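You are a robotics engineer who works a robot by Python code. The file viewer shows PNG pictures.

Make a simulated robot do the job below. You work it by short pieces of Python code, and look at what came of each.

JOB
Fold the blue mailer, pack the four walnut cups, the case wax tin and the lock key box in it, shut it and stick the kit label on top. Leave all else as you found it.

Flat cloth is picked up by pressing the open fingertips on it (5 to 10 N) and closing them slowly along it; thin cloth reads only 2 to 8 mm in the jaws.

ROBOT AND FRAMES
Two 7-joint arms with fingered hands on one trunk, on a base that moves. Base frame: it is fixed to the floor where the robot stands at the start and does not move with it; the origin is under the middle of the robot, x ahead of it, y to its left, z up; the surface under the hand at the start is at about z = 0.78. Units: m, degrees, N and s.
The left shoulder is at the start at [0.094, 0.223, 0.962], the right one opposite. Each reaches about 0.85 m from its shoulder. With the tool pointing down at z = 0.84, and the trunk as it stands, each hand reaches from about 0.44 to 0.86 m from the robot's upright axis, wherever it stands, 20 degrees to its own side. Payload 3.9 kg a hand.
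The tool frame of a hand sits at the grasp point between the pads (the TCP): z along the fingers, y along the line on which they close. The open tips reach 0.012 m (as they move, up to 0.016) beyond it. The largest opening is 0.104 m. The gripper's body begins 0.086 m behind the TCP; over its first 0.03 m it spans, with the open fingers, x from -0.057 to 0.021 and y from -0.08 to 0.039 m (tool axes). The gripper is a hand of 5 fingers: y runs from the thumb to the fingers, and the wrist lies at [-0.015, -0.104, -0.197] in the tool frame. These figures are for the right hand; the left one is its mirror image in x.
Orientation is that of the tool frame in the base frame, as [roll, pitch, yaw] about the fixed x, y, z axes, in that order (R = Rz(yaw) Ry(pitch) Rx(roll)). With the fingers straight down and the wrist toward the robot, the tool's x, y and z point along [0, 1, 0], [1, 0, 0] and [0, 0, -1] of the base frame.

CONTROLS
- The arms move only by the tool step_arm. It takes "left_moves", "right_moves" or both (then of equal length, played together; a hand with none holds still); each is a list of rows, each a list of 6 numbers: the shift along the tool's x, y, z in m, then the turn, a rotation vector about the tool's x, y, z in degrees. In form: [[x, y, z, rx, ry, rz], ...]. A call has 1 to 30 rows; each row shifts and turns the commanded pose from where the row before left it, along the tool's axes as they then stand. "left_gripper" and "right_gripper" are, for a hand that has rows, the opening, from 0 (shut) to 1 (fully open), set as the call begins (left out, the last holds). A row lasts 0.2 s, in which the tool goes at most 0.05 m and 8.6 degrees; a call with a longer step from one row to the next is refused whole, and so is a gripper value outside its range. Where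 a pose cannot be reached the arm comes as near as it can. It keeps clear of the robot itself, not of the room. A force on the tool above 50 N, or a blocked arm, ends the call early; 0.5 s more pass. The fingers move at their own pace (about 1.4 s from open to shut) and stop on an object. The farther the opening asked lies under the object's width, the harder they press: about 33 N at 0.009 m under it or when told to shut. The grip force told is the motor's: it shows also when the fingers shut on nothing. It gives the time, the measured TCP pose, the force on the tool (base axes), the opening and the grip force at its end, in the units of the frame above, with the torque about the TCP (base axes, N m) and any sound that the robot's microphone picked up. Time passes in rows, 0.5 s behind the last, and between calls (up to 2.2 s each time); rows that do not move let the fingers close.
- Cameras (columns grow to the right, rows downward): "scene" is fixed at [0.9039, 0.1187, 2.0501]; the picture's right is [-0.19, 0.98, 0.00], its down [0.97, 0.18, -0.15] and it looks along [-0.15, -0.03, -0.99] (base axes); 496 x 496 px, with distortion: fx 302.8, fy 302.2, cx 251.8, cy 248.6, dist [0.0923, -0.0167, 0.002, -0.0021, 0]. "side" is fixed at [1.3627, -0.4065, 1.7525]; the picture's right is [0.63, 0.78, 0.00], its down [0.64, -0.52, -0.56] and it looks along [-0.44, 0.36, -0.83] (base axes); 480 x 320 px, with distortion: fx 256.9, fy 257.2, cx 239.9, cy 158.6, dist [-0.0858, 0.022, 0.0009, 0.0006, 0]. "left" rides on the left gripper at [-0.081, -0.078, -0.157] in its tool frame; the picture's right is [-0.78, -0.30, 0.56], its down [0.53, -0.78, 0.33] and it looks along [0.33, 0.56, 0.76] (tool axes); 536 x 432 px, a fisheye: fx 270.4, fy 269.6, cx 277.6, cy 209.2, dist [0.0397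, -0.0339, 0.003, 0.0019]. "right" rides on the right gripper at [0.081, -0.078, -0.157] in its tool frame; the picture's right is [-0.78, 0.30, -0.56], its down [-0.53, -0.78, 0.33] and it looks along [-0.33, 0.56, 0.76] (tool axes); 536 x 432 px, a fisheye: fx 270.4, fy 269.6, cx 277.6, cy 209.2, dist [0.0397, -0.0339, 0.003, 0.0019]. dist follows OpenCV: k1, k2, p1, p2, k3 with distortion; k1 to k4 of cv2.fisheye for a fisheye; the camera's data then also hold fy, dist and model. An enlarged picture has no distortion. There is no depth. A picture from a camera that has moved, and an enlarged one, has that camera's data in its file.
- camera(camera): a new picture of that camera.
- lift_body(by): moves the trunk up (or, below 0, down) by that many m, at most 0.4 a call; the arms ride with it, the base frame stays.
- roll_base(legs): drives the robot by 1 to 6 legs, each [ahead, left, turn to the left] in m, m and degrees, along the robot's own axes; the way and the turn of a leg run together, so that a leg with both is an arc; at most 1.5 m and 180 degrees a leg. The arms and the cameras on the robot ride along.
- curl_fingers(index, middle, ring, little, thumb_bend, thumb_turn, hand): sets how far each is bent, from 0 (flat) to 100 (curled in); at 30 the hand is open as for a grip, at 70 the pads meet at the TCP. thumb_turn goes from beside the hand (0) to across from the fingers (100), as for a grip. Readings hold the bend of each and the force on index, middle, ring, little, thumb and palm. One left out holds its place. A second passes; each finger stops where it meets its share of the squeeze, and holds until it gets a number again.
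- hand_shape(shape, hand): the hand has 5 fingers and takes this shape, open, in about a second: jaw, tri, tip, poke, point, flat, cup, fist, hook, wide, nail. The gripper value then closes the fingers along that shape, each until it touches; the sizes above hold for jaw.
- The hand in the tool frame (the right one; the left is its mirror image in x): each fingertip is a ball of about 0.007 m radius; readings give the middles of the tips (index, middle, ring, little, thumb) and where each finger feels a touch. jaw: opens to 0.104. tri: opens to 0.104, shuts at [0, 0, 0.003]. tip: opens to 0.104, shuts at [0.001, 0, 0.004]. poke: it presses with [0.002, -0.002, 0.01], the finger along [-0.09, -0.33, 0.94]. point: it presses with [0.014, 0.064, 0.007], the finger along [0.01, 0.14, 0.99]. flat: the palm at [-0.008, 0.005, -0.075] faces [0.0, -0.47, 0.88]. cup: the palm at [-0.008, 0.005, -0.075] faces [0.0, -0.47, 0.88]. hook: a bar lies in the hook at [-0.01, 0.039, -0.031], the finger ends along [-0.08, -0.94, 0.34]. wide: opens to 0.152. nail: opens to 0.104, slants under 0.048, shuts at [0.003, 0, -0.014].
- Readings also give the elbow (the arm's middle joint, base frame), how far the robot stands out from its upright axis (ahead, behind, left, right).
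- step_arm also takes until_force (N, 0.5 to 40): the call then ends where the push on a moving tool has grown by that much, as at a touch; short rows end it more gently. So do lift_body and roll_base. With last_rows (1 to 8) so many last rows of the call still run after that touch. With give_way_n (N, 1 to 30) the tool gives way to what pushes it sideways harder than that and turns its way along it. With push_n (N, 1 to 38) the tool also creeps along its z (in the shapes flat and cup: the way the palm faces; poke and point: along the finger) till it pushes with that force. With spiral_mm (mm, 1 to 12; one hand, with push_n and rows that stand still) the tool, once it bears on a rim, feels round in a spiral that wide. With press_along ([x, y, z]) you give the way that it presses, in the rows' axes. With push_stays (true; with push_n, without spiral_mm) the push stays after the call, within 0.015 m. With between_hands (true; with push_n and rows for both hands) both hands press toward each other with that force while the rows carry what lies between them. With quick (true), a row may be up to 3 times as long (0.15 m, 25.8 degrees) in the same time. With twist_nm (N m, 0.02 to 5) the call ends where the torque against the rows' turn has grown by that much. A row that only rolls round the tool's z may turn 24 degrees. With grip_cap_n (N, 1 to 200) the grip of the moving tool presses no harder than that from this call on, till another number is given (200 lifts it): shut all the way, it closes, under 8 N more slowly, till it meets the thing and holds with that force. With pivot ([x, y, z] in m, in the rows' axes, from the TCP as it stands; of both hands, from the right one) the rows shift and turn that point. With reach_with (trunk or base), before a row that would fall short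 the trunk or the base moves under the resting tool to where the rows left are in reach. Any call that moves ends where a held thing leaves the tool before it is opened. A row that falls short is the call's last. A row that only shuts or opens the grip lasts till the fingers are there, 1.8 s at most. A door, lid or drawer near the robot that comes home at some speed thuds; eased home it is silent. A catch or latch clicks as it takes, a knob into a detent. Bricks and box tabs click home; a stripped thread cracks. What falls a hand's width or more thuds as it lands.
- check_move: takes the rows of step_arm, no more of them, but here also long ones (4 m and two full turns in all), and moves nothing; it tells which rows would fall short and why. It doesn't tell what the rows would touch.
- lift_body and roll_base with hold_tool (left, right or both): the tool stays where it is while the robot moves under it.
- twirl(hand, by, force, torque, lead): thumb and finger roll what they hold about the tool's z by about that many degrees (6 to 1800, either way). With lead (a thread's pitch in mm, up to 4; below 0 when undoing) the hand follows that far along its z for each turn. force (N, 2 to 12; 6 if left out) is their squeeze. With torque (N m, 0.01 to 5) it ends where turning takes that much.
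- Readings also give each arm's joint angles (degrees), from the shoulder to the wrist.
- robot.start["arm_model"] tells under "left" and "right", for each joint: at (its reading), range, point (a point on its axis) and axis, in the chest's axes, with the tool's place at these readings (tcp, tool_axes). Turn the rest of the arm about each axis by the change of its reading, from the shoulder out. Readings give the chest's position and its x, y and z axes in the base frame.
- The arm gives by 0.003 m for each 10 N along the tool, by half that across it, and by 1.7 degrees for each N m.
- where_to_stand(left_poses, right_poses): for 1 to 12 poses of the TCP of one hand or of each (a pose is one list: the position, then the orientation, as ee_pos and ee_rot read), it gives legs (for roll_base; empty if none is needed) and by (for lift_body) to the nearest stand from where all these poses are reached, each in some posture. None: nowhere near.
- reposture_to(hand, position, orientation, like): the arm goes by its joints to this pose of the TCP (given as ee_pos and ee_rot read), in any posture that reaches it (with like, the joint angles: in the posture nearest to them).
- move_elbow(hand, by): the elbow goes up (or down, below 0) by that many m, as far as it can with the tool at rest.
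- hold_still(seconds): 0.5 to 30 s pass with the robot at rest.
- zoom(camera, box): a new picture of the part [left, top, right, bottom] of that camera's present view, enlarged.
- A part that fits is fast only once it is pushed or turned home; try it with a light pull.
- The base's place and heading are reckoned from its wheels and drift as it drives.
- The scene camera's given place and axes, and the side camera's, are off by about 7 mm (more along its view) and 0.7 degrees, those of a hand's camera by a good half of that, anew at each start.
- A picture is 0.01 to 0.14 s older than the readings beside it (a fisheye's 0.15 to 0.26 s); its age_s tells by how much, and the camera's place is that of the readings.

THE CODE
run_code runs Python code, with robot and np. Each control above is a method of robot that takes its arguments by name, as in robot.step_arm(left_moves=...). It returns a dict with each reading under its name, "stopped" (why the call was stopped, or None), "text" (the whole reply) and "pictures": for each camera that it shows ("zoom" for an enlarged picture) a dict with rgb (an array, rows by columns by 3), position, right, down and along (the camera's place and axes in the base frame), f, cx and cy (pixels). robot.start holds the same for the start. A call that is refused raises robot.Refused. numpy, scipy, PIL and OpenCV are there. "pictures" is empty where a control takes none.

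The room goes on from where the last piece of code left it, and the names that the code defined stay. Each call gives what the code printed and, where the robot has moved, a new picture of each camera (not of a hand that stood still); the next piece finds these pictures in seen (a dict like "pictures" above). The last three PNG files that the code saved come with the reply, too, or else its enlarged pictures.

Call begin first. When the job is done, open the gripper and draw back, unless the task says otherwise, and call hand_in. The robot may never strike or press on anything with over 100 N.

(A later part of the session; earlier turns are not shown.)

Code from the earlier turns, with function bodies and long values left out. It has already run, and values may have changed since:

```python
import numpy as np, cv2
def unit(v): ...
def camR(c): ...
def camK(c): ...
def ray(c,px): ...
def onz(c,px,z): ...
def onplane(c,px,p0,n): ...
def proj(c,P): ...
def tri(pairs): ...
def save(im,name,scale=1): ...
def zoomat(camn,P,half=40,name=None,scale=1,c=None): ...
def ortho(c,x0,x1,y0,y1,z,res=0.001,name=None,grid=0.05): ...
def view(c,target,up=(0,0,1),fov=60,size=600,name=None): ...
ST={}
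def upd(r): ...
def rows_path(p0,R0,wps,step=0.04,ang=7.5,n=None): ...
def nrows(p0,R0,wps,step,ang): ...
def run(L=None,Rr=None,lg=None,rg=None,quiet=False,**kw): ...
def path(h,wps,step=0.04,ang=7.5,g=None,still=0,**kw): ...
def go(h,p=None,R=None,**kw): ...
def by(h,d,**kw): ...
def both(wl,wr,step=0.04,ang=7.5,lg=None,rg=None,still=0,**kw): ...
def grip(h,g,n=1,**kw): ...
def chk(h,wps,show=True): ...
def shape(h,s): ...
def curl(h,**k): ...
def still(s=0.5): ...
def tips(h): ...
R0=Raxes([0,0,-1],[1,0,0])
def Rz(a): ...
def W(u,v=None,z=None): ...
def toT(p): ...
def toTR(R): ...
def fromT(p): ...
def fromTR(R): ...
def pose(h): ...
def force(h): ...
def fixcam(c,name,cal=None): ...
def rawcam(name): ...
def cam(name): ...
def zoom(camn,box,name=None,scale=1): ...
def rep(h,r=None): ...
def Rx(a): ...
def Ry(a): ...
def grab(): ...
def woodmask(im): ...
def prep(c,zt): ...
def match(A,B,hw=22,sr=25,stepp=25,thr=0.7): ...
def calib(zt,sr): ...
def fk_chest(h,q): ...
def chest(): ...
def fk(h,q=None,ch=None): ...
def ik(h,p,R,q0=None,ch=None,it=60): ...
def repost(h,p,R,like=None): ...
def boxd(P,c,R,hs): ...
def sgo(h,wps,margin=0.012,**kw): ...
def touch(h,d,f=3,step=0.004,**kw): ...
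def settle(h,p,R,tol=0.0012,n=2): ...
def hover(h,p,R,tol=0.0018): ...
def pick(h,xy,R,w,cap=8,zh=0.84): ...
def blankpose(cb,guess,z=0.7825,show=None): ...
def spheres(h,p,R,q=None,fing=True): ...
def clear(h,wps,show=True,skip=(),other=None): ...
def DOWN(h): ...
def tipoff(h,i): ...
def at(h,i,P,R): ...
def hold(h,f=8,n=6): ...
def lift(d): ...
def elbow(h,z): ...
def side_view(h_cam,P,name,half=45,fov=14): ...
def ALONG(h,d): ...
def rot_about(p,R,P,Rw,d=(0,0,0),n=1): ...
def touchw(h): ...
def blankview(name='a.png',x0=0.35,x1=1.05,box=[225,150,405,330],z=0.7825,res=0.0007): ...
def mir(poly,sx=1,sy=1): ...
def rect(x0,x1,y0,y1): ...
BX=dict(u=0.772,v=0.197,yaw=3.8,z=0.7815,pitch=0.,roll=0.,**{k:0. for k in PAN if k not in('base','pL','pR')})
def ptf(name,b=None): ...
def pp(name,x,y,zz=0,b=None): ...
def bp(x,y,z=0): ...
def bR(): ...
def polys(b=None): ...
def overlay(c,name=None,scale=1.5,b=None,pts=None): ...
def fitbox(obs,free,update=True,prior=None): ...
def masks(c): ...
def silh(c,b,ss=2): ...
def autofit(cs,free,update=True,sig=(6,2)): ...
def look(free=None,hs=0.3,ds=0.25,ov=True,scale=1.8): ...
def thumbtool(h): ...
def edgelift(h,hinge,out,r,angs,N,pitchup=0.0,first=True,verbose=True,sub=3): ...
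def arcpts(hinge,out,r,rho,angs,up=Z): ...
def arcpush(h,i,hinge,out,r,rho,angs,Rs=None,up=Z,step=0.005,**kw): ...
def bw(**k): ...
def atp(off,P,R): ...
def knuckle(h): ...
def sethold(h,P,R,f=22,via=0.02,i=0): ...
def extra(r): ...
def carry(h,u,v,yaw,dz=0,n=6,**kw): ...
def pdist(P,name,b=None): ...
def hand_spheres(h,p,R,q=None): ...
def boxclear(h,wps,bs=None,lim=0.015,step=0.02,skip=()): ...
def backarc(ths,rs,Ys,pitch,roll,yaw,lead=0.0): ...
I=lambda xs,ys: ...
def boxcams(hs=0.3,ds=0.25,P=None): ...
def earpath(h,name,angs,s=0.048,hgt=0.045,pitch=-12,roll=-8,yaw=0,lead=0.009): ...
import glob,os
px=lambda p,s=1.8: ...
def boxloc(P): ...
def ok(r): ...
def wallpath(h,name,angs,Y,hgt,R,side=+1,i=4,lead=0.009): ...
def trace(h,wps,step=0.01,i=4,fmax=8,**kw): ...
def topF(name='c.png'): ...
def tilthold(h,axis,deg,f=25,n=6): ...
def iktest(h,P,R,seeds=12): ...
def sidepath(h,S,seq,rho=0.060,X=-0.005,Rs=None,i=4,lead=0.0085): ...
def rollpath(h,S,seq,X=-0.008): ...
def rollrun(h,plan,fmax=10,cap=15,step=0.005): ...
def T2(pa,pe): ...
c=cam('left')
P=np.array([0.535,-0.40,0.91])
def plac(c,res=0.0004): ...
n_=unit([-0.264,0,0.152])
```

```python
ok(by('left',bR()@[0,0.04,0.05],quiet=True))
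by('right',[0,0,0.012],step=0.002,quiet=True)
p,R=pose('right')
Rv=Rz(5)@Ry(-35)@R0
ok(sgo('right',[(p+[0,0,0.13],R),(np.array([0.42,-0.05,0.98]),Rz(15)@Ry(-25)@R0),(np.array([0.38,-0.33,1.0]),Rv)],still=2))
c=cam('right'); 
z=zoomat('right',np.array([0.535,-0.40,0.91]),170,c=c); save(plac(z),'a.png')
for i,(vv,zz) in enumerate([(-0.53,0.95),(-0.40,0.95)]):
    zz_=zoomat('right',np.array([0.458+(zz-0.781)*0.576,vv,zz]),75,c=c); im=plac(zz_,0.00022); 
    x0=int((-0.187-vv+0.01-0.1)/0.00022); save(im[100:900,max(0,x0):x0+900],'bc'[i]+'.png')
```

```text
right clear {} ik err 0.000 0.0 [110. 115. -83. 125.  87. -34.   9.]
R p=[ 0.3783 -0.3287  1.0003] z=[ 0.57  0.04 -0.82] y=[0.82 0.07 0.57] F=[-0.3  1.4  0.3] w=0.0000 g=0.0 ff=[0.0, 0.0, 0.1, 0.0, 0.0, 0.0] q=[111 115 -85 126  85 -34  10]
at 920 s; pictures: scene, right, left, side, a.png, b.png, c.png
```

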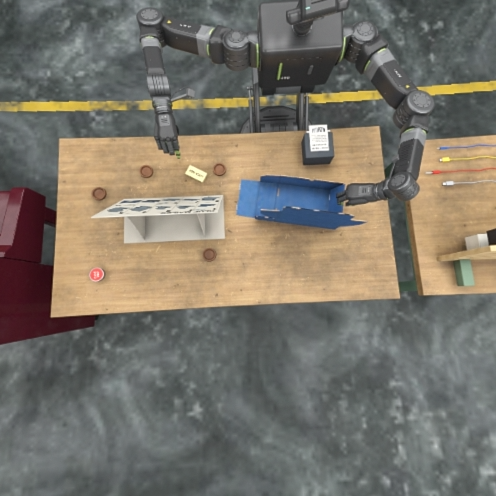

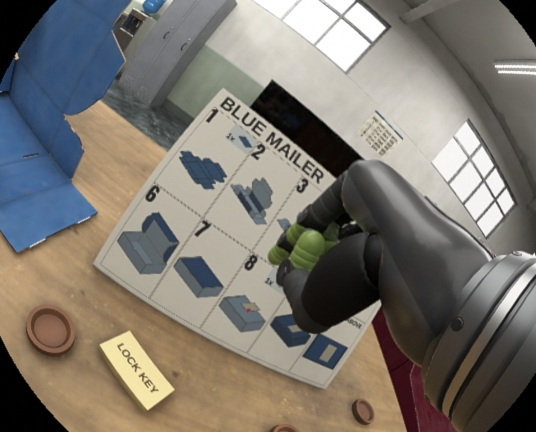

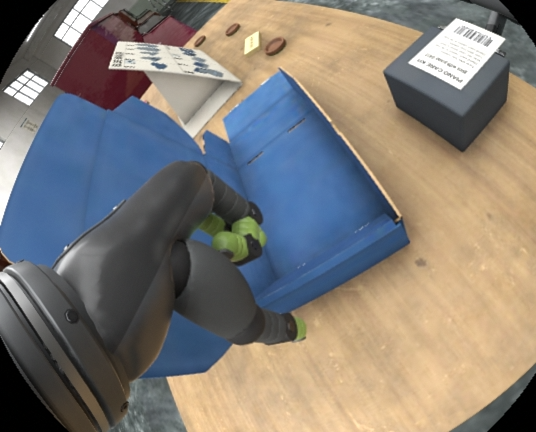

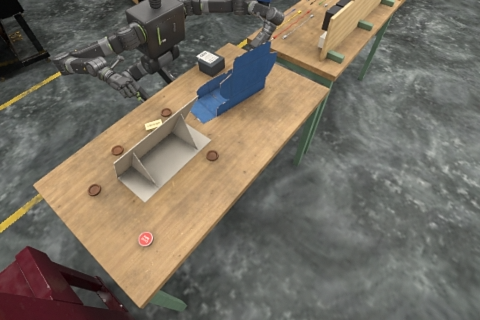

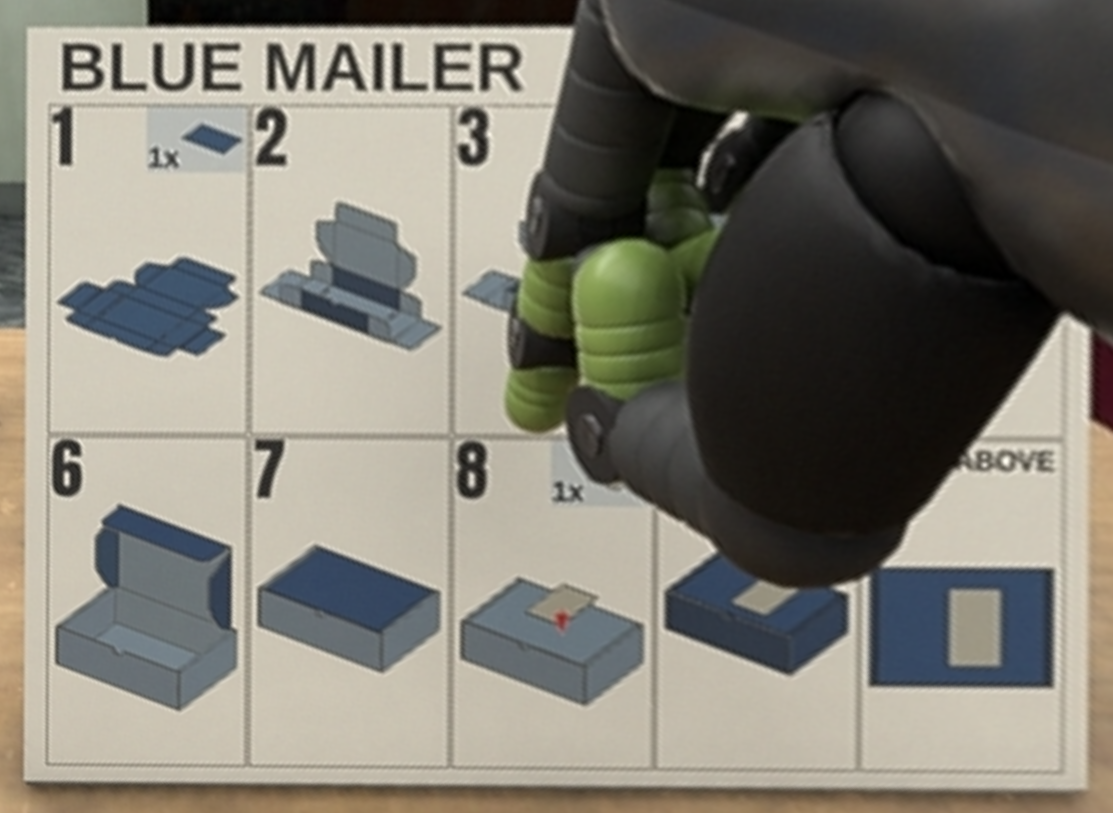

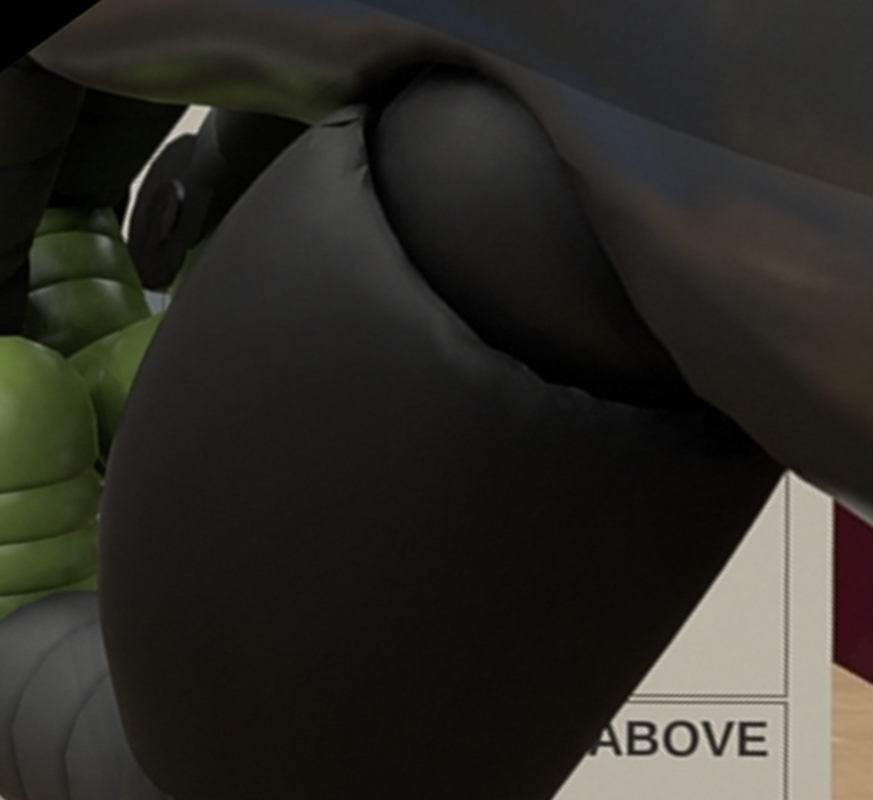

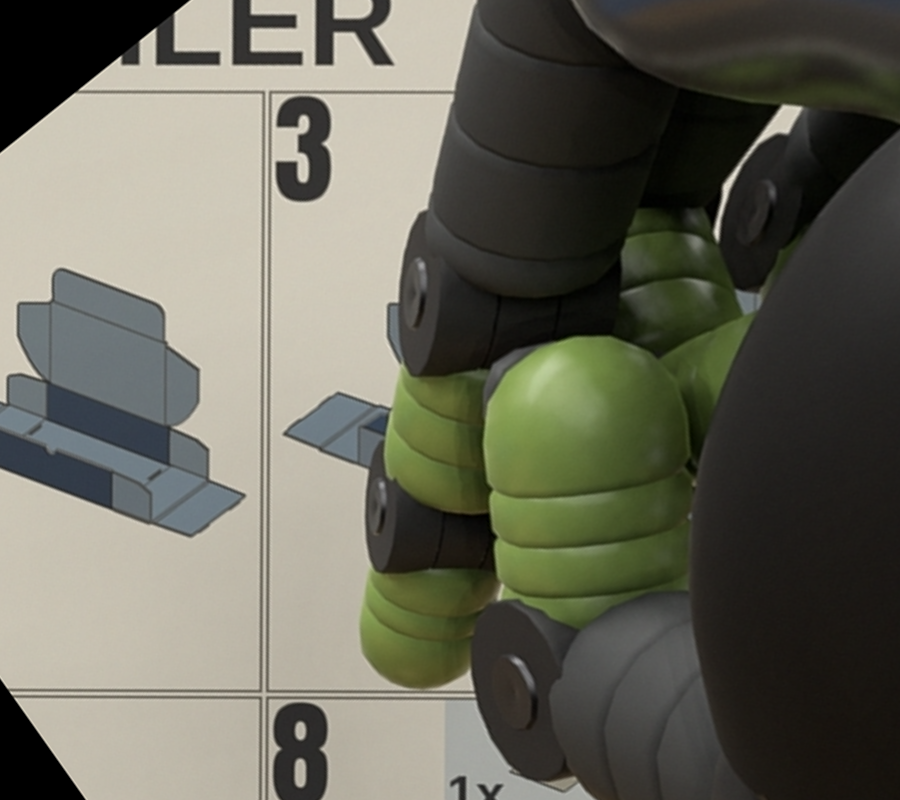

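```python
ok(sgo('right',[(np.array([0.34,-0.50,1.02]),Rz(-22)@Ry(-38)@R0)],still=2))
c=cam('right')
for i,(vv,zz) in enumerate([(-0.52,0.95),(-0.56,0.94)]):
    zz_=zoomat('right',np.array([0.458+(zz-0.781)*0.576,vv,zz]),(95,45)[i],c=c); im=plac(zz_,(0.00025,0.00012)[i]); s_=(0.00025,0.00012)[i]; hw=(0.11,0.05)[i]
    x0=int((-0.187-vv+0.01-hw)/s_); y0=int((0.315-0.2-hw)/s_); save(im[max(0,y0):y0+int(2*hw/s_),max(0,x0):x0+int(2*hw/s_)],'ab'[i]+'.png')
```

```text
right clear {} ik err 0.000 0.0 [113. 120. -83. 113.  67. -37.  24.]
R p=[ 0.3395 -0.4986  1.0195] z=[ 0.57 -0.23 -0.79] y=[ 0.73 -0.29  0.61] F=[-0.6  0.1  0.2] w=0.0000 g=0.0 ff=[0.1, 0.0, 0.1, 0.1, 0.0, 0.0] q=[112 121 -83 114  67 -37  24]
at 922 s; pictures: scene, right, side, a.png, b.png
```

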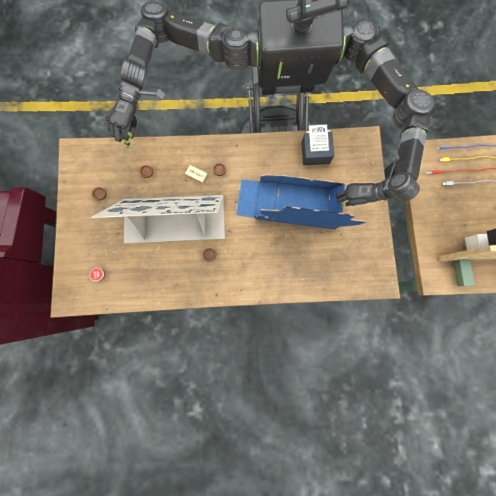

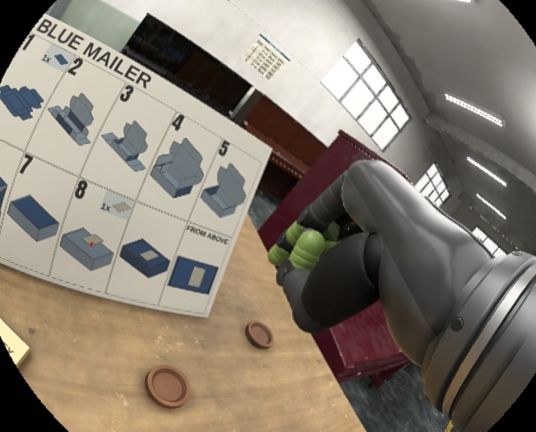

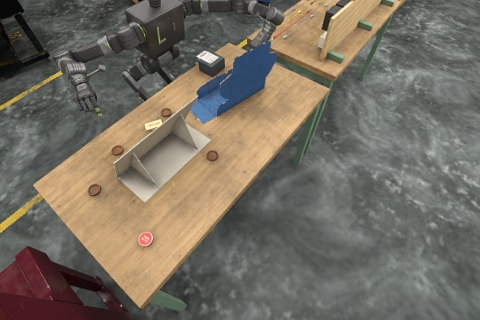

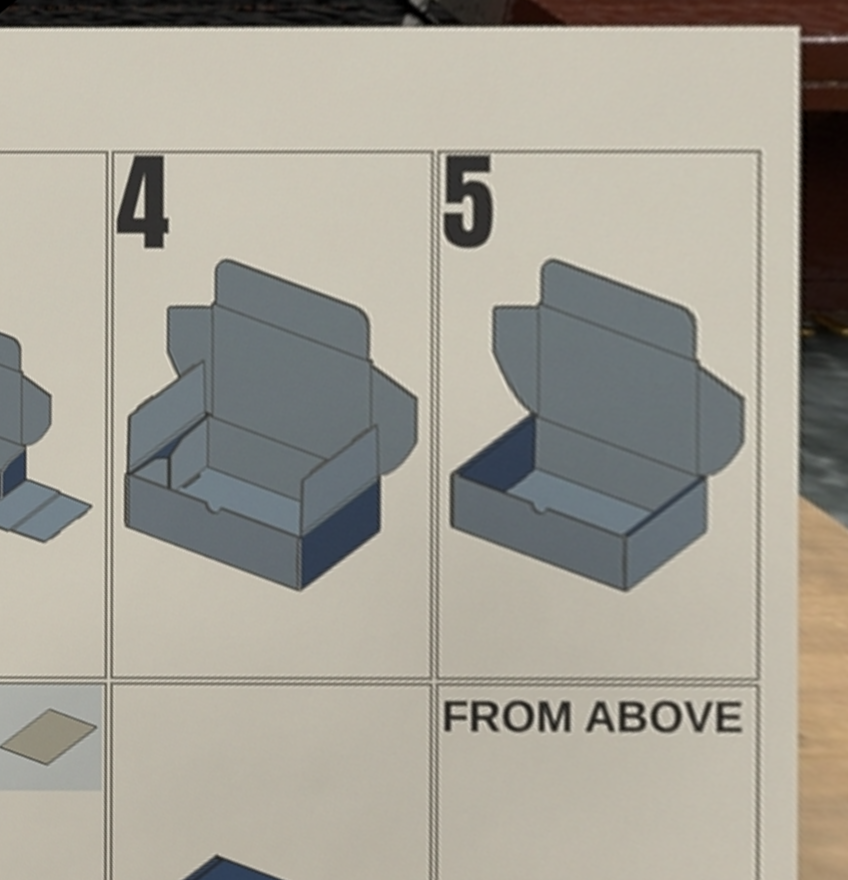

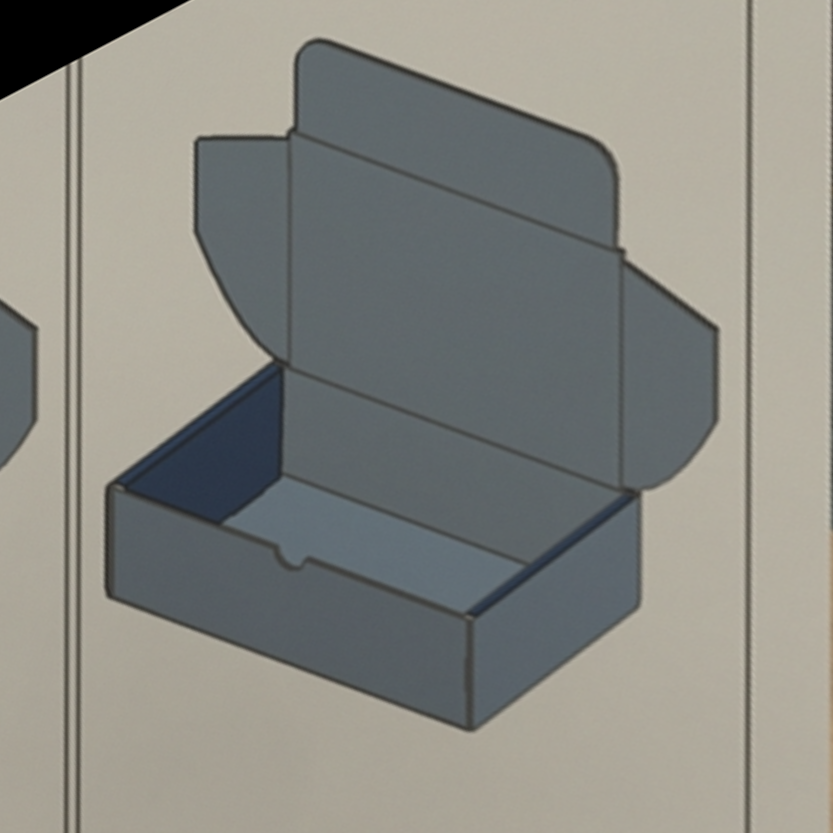

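```python
BX.update(sL=87,iL=151,B=89,F=88,lid=-4)
cs=boxcams(); autofit(cs,['u','v','yaw','B','lid'])
Rh=Rz(30)@Ry(-3)@R0
ok(sgo('right',[(np.array([0.36,-0.2,1.0]),Rz(10)@Ry(-25)@R0),at('right',0,bp(-0.005,-0.085,0.14),Rh),at('right',0,bp(-0.005,-0.085,0.05),Rh)],quiet=True))
sethold('right',bp(-0.005,-0.085,0.0015),Rh,f=20)
shape('left','jaw'); grip('left',0.5,quiet=True,grip_cap_n=20)
RT_=bR()@Ry(-27)@Rz(-90)@R0
w=[(bp(0.025,0.125,0.13),RT_),(bp(0.025,0.125,0.03),RT_)]
clear('left',w); boxclear('left',w,BX)
cs=look(['u','v','yaw','B','lid'])
```

```text
{'u': 0.5289, 'v': 0.1692, 'yaw': -11.3, 'B': 88.1, 'lid': -4.2}
right clear {} ik err 0.000 0.0 [ 96.  35. -89. 104.  59. -60.  47.]
right clear {} ik err 0.000 0.0 [ 93.  35. -88. 105.  56. -60.  47.]
   STOPPED: stopped in row 8 (right hand): the force on the tool changed by as much as was asked; the commanded pose now lies on the row's line, as far along as the tool got
R p=[0.5108 0.0852 0.7931] z=[ 0.06  0.04 -1.  ] y=[0.86 0.5  0.07] F=[ 2.1 -0.6 21.3] w=0.0000 g=0.0 ff=[21.1, 0.1, 0.0, 0.0, 0.1, 0.0] q=[ 92  36 -88 104  53 -58  48]
[0.5075 0.0865 0.791 ]
left clear {} ik err 0.000 0.0 [ 91.  42. -83.  77. 113. -55. -85.]
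left box {'sL:tip': (0.013, 1), 'iL:tip': (-0.006, 1), 'base:tip': (0.014, 1), 'sL:thumb': (0.014, 1), 'iL:palm': (0.015, 1), 'iL:f0': (0.01, 1)}
{'u': 0.529, 'v': 0.1694, 'yaw': -11.3, 'B': 88.1, 'lid': -4.1}
at 935 s; pictures: scene, right, left, side, a.png, b.png
```

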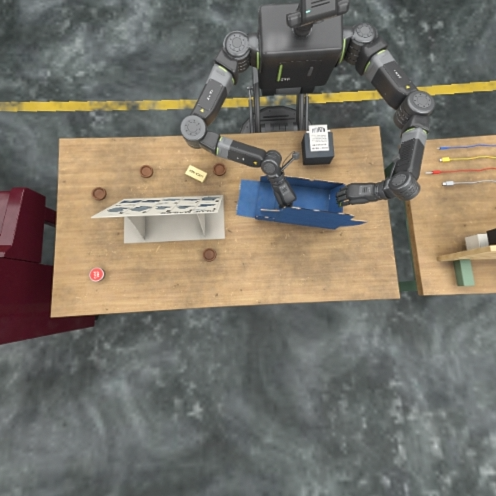

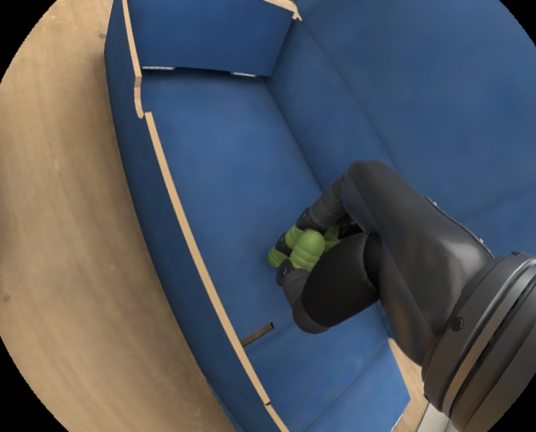

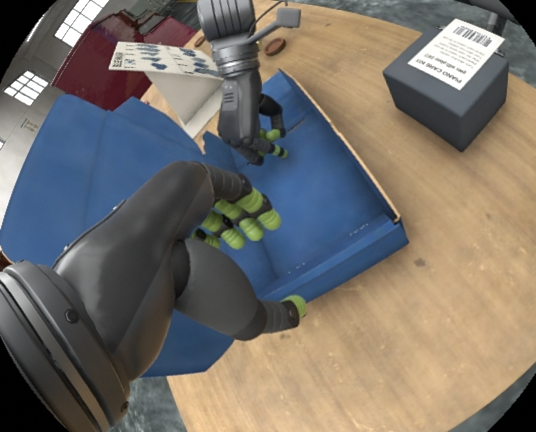

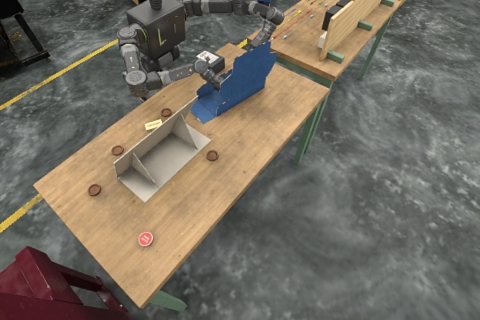

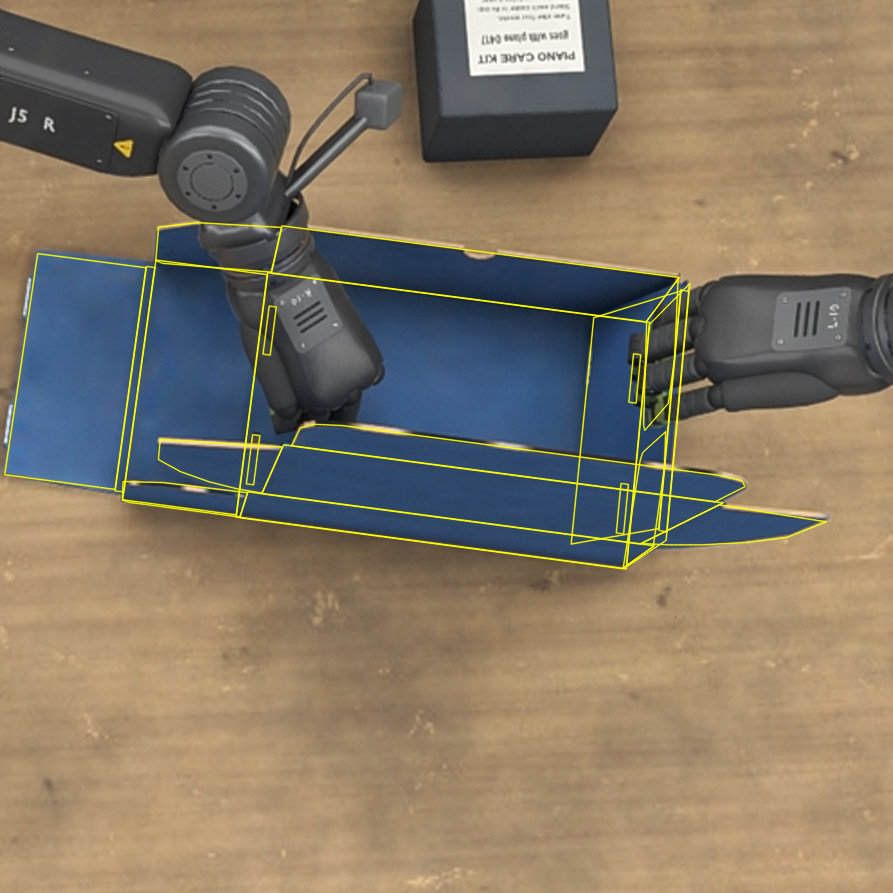

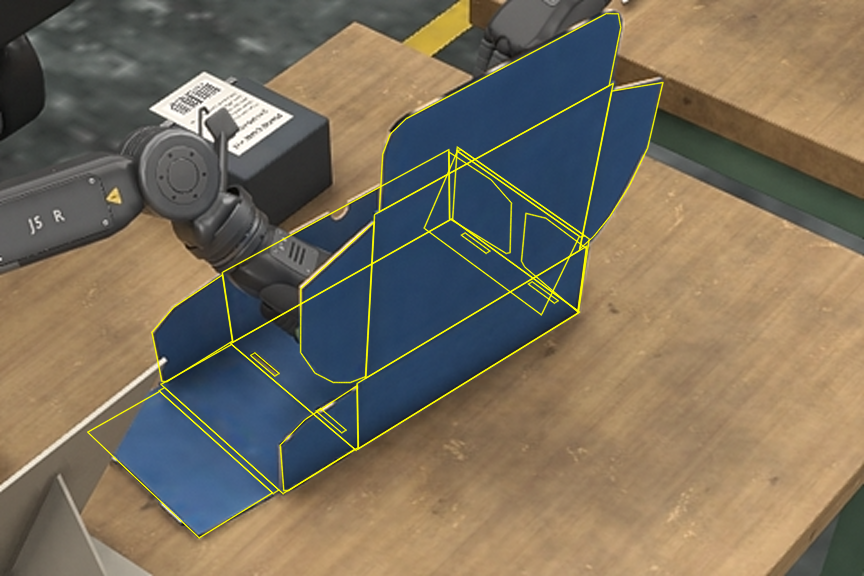

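```python
src='''
def jawclose(h,S,R,X0,hh,gs,Yt=0.1405,cap=10):
    sy=1 if S=='L' else -1
    for g in gs:
        Yc=max(Yt-0.0075-0.052*g,0) if g>0.08 else Yt-0.0115
        r=path(h,[(bp(X0,sy*Yc,hh),R)],step=0.004,g=g,still=2,quiet=True,grip_cap_n=cap); T=boxloc(tips(h)); F=force(h)@bR()
        print('g %.2f w %.4f idx'%(g,ST[h+'_grip_width']),T[0],'th',T[4],'F',F.round(1),'ff',ST[h+'_finger forces'])
        if r['stopped'] or np.linalg.norm(F)>14: print('HALT'); return False
    return True
def pressdown(h,fmax=36,n=16,d=0.002,hmin=0.0105):
    for k in range(n):
        r=by(h,[0,0,-d],step=d/2,still=1,quiet=True); F=force(h)@bR(); T=boxloc(tips(h))
        print(F.round(1),ST[h+'_finger forces'],'w %.4f'%ST[h+'_grip_width'],T[0],T[4])
        if F[2]>fmax or r['stopped'] or 'click' in r['text'] or T[:,2].min()<hmin: break
    return r
'''
open('lib9.py','a').write(src); exec(src)
RT_=bR()@Ry(-27)@Rz(-90)@R0
ok(path('left',[(bp(0.025,0.125,0.13),RT_)],g=0.47,quiet=True))
ok(path('left',[(bp(0.025,0.119,0.085),RT_),(bp(0.025,0.116,0.04),RT_)],step=0.01,still=1))
good=jawclose('left','L',RT_,0.025,0.04,[0.42,0.34,0.27,0.2,0.14,0.09,0.03])
b2=zoomat('right',bp(0,0.12,0.04),90,'c.png',1.6); a2=zoomat('left',bp(-0.02,0.128,0.07),100,'a.png',1.6)
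```

```text
L p=[0.5744 0.2784 0.8223] z=[ 0.45 -0.09 -0.89] y=[-0.2  -0.98 -0.  ] F=[ 0.4  0.1 -0.4] w=0.0492 g=0.1 ff=[0.0, 0.1, 0.1, 0.0, 0.1, 0.1] q=[ 92  42 -82  80 111 -55 -82]
g 0.42 w 0.0449 idx [0.0218 0.0813 0.0349] th [0.0267 0.1411 0.0379] F [-0.2  1.3 -0.2] ff [0.0, 0.1, 0.0, 0.0, 0.4, 0.1]
g 0.34 w 0.0328 idx [0.0195 0.0964 0.0342] th [0.0244 0.1412 0.0379] F [-0.7  1.3 -0.5] ff [0.1, 0.0, 0.0, 0.0, 2.0, 0.1]
g 0.27 w 0.0273 idx [0.0219 0.1018 0.0337] th [0.0272 0.1375 0.0375] F [0.3 2.9 0.4] ff [0.5, 0.0, 0.0, 0.1, 3.3, 0.1]
g 0.20 w 0.0185 idx [0.0205 0.1081 0.0338] th [0.0265 0.1396 0.0359] F [ 0.3  2.4 -0.8] ff [0.3, 0.1, 0.0, 0.0, 2.4, 0.0]
g 0.14 w 0.0161 idx [0.0216 0.1172 0.0342] th [0.0263 0.1385 0.0372] F [ 0.9  3.9 -2.2] ff [1.0, 0.0, 0.0, 0.0, 5.3, 0.0]
g 0.09 w 0.0109 idx [0.0219 0.1187 0.0345] th [0.0274 0.1384 0.0382] F [ 0.7  3.  -1.1] ff [3.0, 0.3, 0.9, 0.0, 6.7, 0.0]
g 0.03 w 0.0078 idx [0.0207 0.1201 0.037 ] th [0.0258 0.14   0.0383] F [ 1.8  0.5 -1.9] ff [3.8, 1.4, 1.2, 0.8, 7.6, 0.1]
at 947 s; pictures: scene, left, side, c.png, a.png
```

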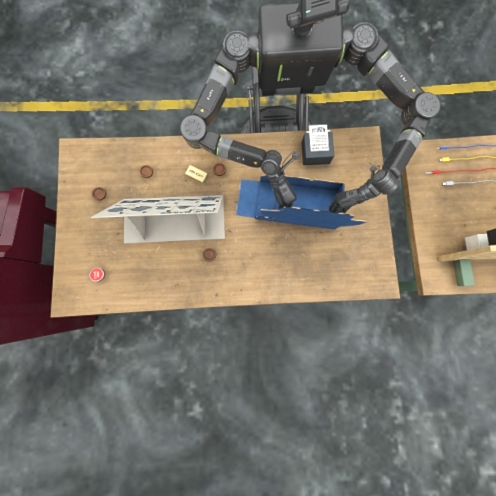

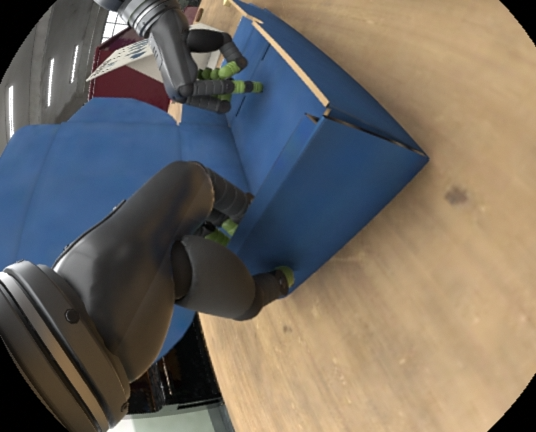

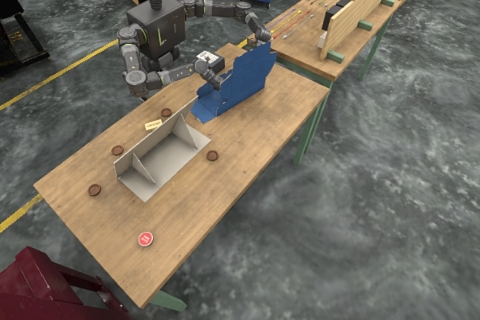

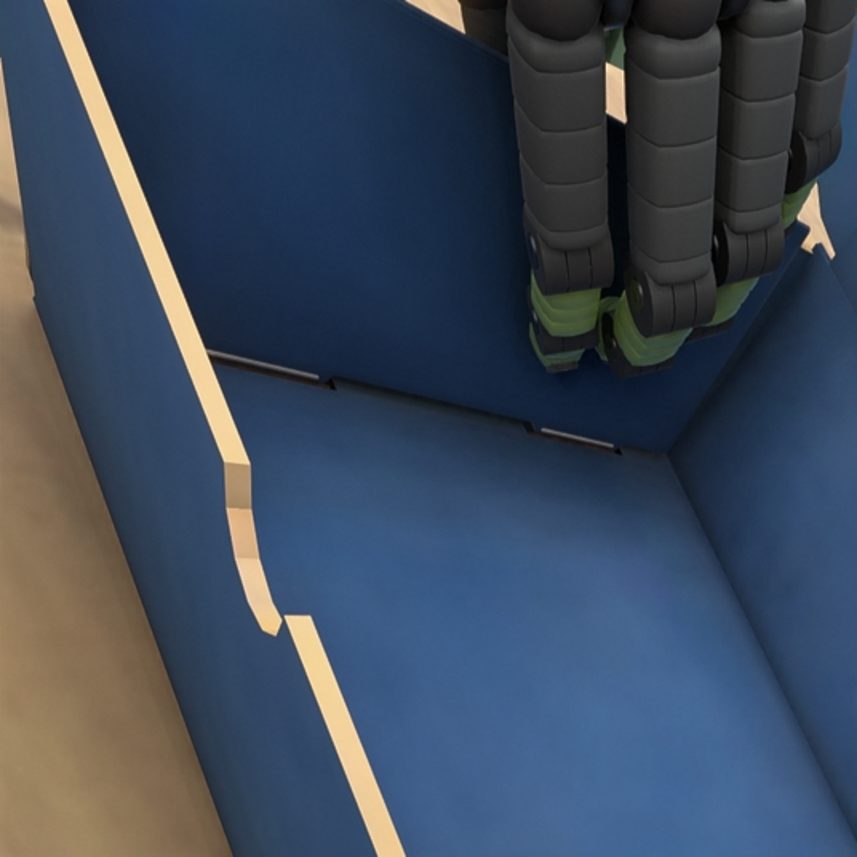

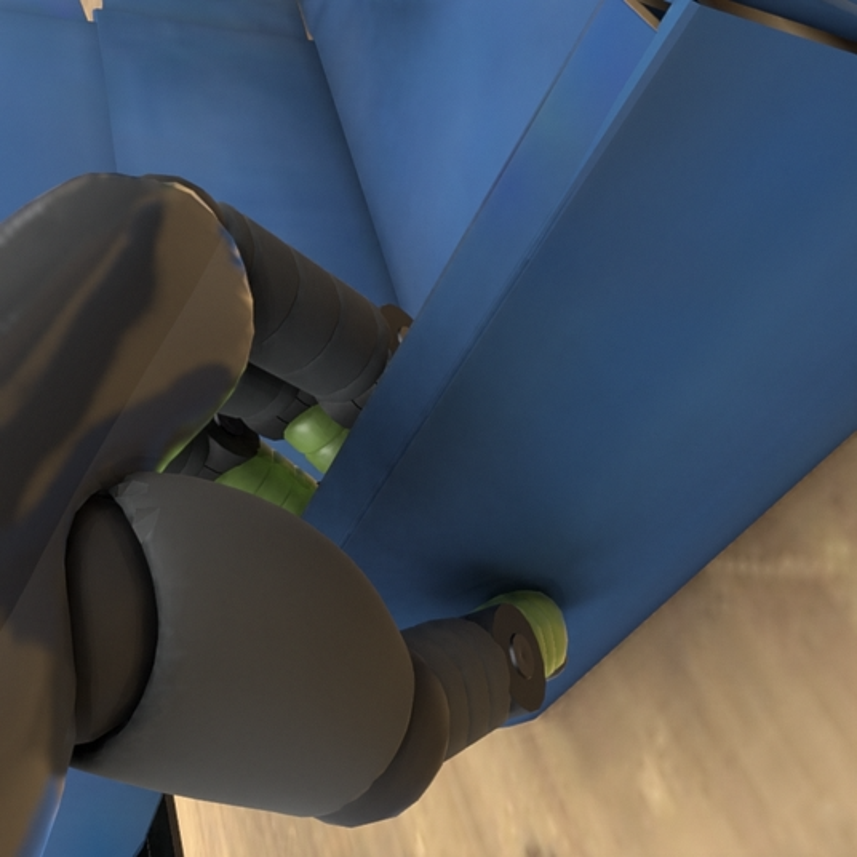

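```python
r=pressdown('left',fmax=34,n=24,d=0.0025)
print(touchw('left'))
b2=zoomat('right',bp(0,0.12,0.04),90,'c.png',1.6); a2=zoomat('left',bp(-0.04,0.128,0.08),100,'a.png',1.6); b3=zoomat('right',bp(-0.04,0.128,0.003),26,'b.png',1.6)
```

```text
[0.5 0.3 1.5] [4.1, 1.7, 1.4, 1.0, 8.2, 0.0] w 0.0078 [0.021  0.1202 0.0366] [0.0254 0.14   0.0393]
[1.7 0.3 5.3] [4.3, 2.0, 1.3, 1.7, 9.4, 0.1] w 0.0074 [0.0206 0.1187 0.0333] [0.026  0.1382 0.0374]
[0.  0.7 8.7] [4.5, 2.2, 0.7, 1.2, 9.8, 0.0] w 0.0073 [0.0203 0.1191 0.0324] [0.0264 0.1382 0.0358]
[ 0.9  1.  11.3] [4.5, 2.2, 1.0, 1.2, 10.5, 0.0] w 0.0074 [0.0204 0.1193 0.0328] [0.0266 0.1384 0.0362]
[-0.   1.6 11.6] [4.3, 1.9, 0.9, 1.9, 10.7, 0.0] w 0.0074 [0.0192 0.1198 0.0314] [0.0252 0.1389 0.0348]
[ 1.8  1.7 13.6] [4.5, 2.0, 0.8, 1.8, 11.4, 0.1] w 0.0073 [0.02   0.1203 0.0297] [0.0261 0.1394 0.0331]
[ 0.8  1.4 12.2] [3.6, 2.2, 0.8, 2.5, 10.5, 0.0] w 0.0072 [0.0216 0.12   0.025 ] [0.0264 0.1392 0.0283]
[-0.5  2.  11.8] [3.6, 2.1, 0.8, 2.5, 10.5, 0.1] w 0.0072 [0.0201 0.1198 0.0243] [0.0249 0.139  0.0276]
[ 0.9  1.2 11.3] [3.7, 2.2, 0.8, 1.5, 10.1, 0.0] w 0.0072 [0.0204 0.1203 0.0216] [0.0252 0.1395 0.0249]
[ 1.1  0.3 11. ] [3.9, 2.8, 1.0, 1.6, 9.5, 0.0] w 0.0077 [0.0207 0.1198 0.0177] [0.0255 0.139  0.021 ]
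[ 2.   1.5 11.3] [3.8, 2.9, 1.0, 1.4, 9.9, 0.0] w 0.0080 [0.0198 0.1196 0.0168] [0.0245 0.1388 0.0199]
[ 0.5  1.6 10.4] [4.2, 2.2, 1.0, 1.3, 9.8, 0.0] w 0.0071 [0.0199 0.1194 0.013 ] [0.0246 0.1386 0.0161]
[ 1.3  1.7 12.1] [4.1, 2.0, 0.7, 2.2, 10.4, 0.0] w 0.0082 [0.0199 0.1196 0.0132] [0.0251 0.1394 0.0152]
[-0.4  0.7 14.2] [5.7, 2.0, 0.7, 2.5, 10.1, 0.0] w 0.0082 [0.0196 0.1188 0.0111] [0.0239 0.1383 0.0144]
[-0.5  1.6 16.6] [11.1, 1.1, 1.3, 0.8, 11.1, 0.1] w 0.0076 [0.0201 0.119  0.0087] [0.025  0.138  0.0118]
[array([0.5728, 0.284 , 0.7859]), array([0.5864, 0.2842, 0.7974]), array([0.6006, 0.2816, 0.809 ]), array([0.6072, 0.2796, 0.8265]), array([0.5796, 0.2952, 0.7934])]
at 960 s; pictures: scene, left, side, c.png, a.png, b.png
```

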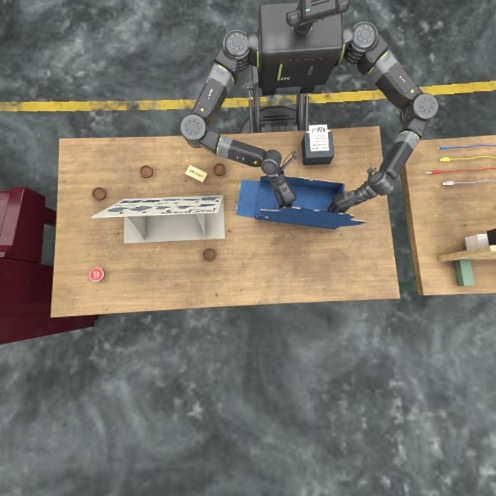

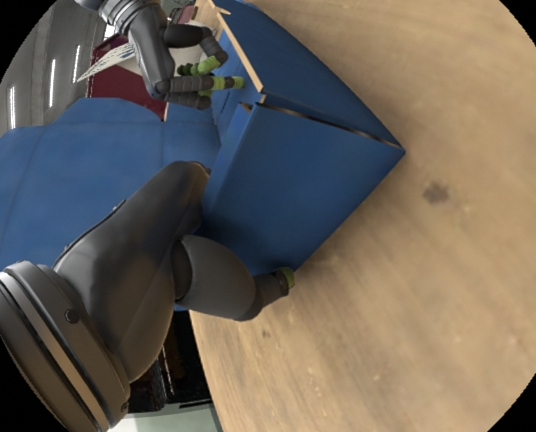

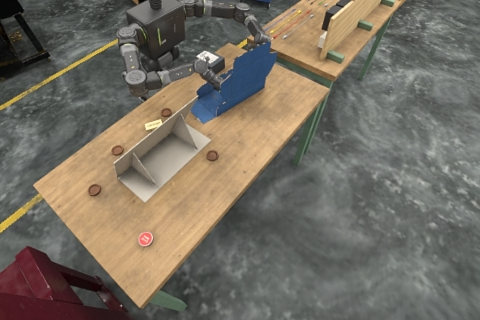

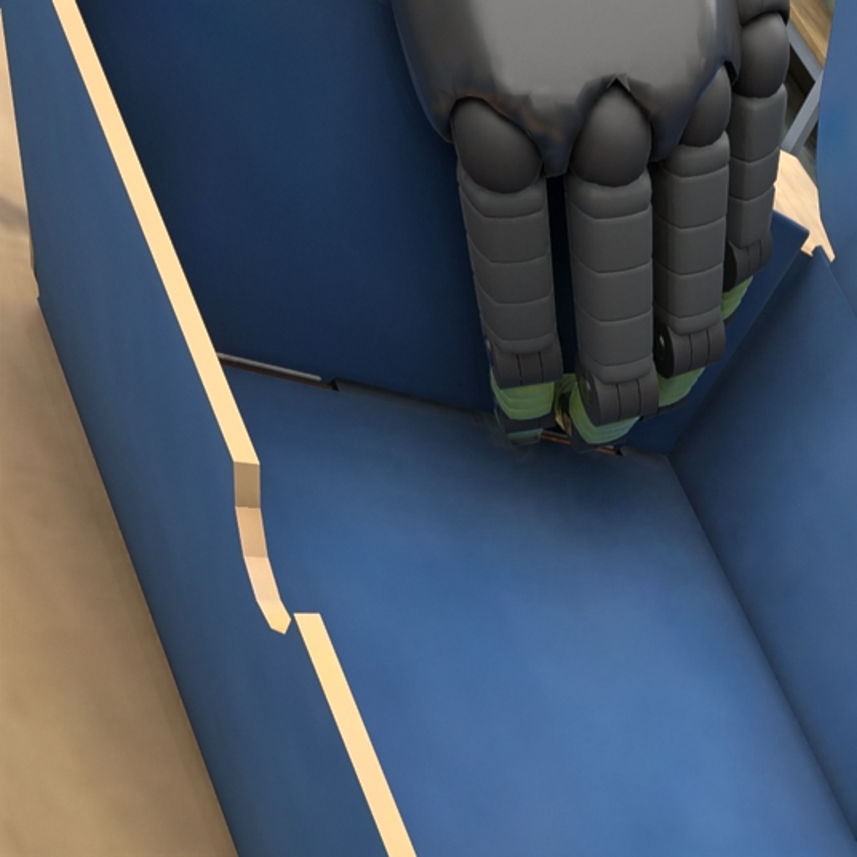

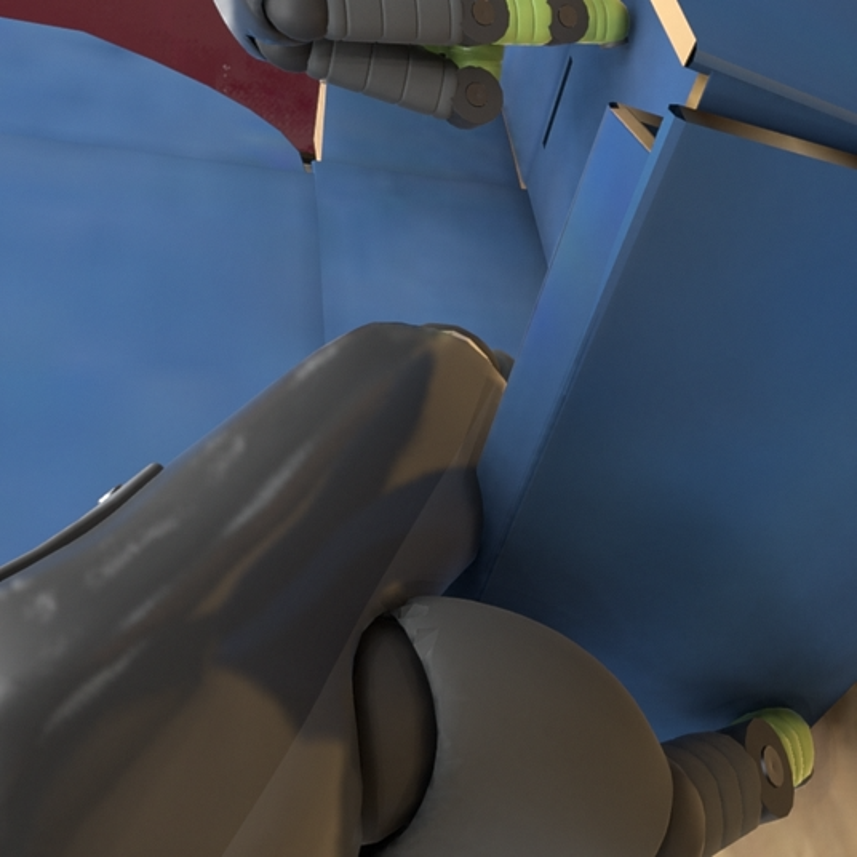

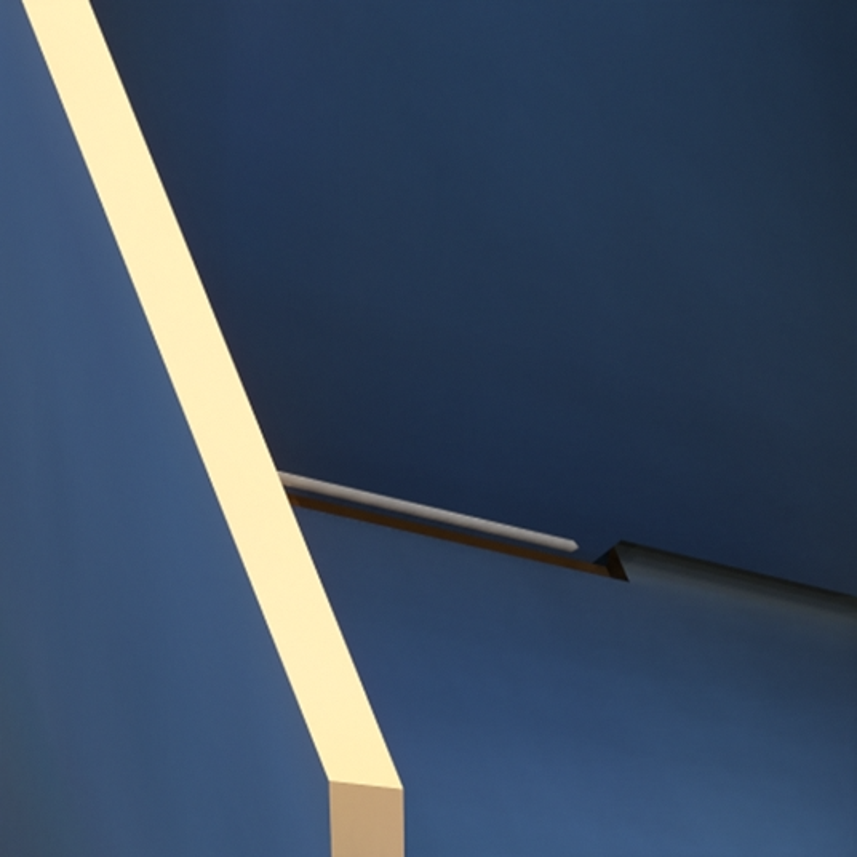

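```python
r=grip('left',0.13,n=2,grip_cap_n=10)
RT_=bR()@Ry(-40)@Rz(-90)@R0
w=[(bp(0.025,0.129,0.03),pose('left')[1]),(bp(0.027,0.129,0.04),RT_)]
m=clear('left',w); assert m>0.015
ok(path('left',w,step=0.005,ang=3,still=1))
r=grip('left',0.08,n=3,grip_cap_n=10)
r=pressdown('left',fmax=34,n=24,d=0.0025)
b2=zoomat('right',bp(0,0.12,0.04),90,'c.png',1.6); a2=zoomat('left',bp(-0.06,0.128,0.08),100,'a.png',1.6); b3=zoomat('right',bp(-0.04,0.128,0.003),26,'b.png',1.6)
```

```text
L p=[0.5761 0.2894 0.7973] z=[ 0.46 -0.1  -0.88] y=[-0.19 -0.98  0.  ] F=[-0.7 -0.8  0.4] w=0.0148 g=0.1 ff=[0.3, 0.3, 0.0, 0.0, 0.1, 0.0] q=[ 89  43 -81  79 112 -53 -86]
left clear {} ik err 0.000 0.0 [ 87.  48. -80.  88. 107. -43. -88.]
L p=[0.5799 0.2901 0.8085] z=[ 0.62 -0.13 -0.77] y=[-0.2  -0.98  0.  ] F=[ 0.2 -0.   0.3] w=0.0117 g=0.1 ff=[0.4, 0.4, 0.0, 0.1, 0.0, 0.2] q=[ 85  48 -79  87 107 -43 -89]
L p=[0.5799 0.29   0.8084] z=[ 0.62 -0.12 -0.77] y=[-0.2  -0.98 -0.  ] F=[-0.  -1.   0.3] w=0.0089 g=3.0 ff=[1.6, 0.8, 1.6, 0.1, 3.5, 0.2] q=[ 85  48 -79  87 107 -43 -89]
[-0.  -0.3  3.6] [0.8, 0.2, 0.8, 0.0, 1.3, 1.0] w 0.0080 [0.0242 0.1171 0.0198] [0.0285 0.1398 0.0246]
[-1.4 -0.   5.8] [0.5, 0.1, 0.5, 0.0, 1.3, 3.5] w 0.0071 [0.0262 0.1173 0.0185] [0.0297 0.1414 0.0232]
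[-1.7 -1.3  7.8] [0.4, 0.1, 0.5, 0.0, 1.3, 6.1] w 0.0070 [0.0234 0.1164 0.0176] [0.027  0.1406 0.0223]
[-2.  -0.7 12.4] [0.3, 0.0, 0.3, 0.0, 1.4, 10.1] w 0.0068 [0.0247 0.1157 0.0161] [0.0282 0.1398 0.0208]
[-2.5 -1.4 14.2] [0.2, 0.2, 0.3, 0.1, 2.0, 12.4] w 0.0068 [0.026  0.1154 0.0147] [0.0295 0.1396 0.0193]
   >> heard: click, click
[-1.8 -2.5 16.5] [0.2, 0.0, 0.5, 0.0, 1.5, 15.1] w 0.0067 [0.0255 0.1165 0.0136] [0.029  0.1406 0.0183]
at 972 s; pictures: scene, right, left, side, c.png, a.png, b.png
```

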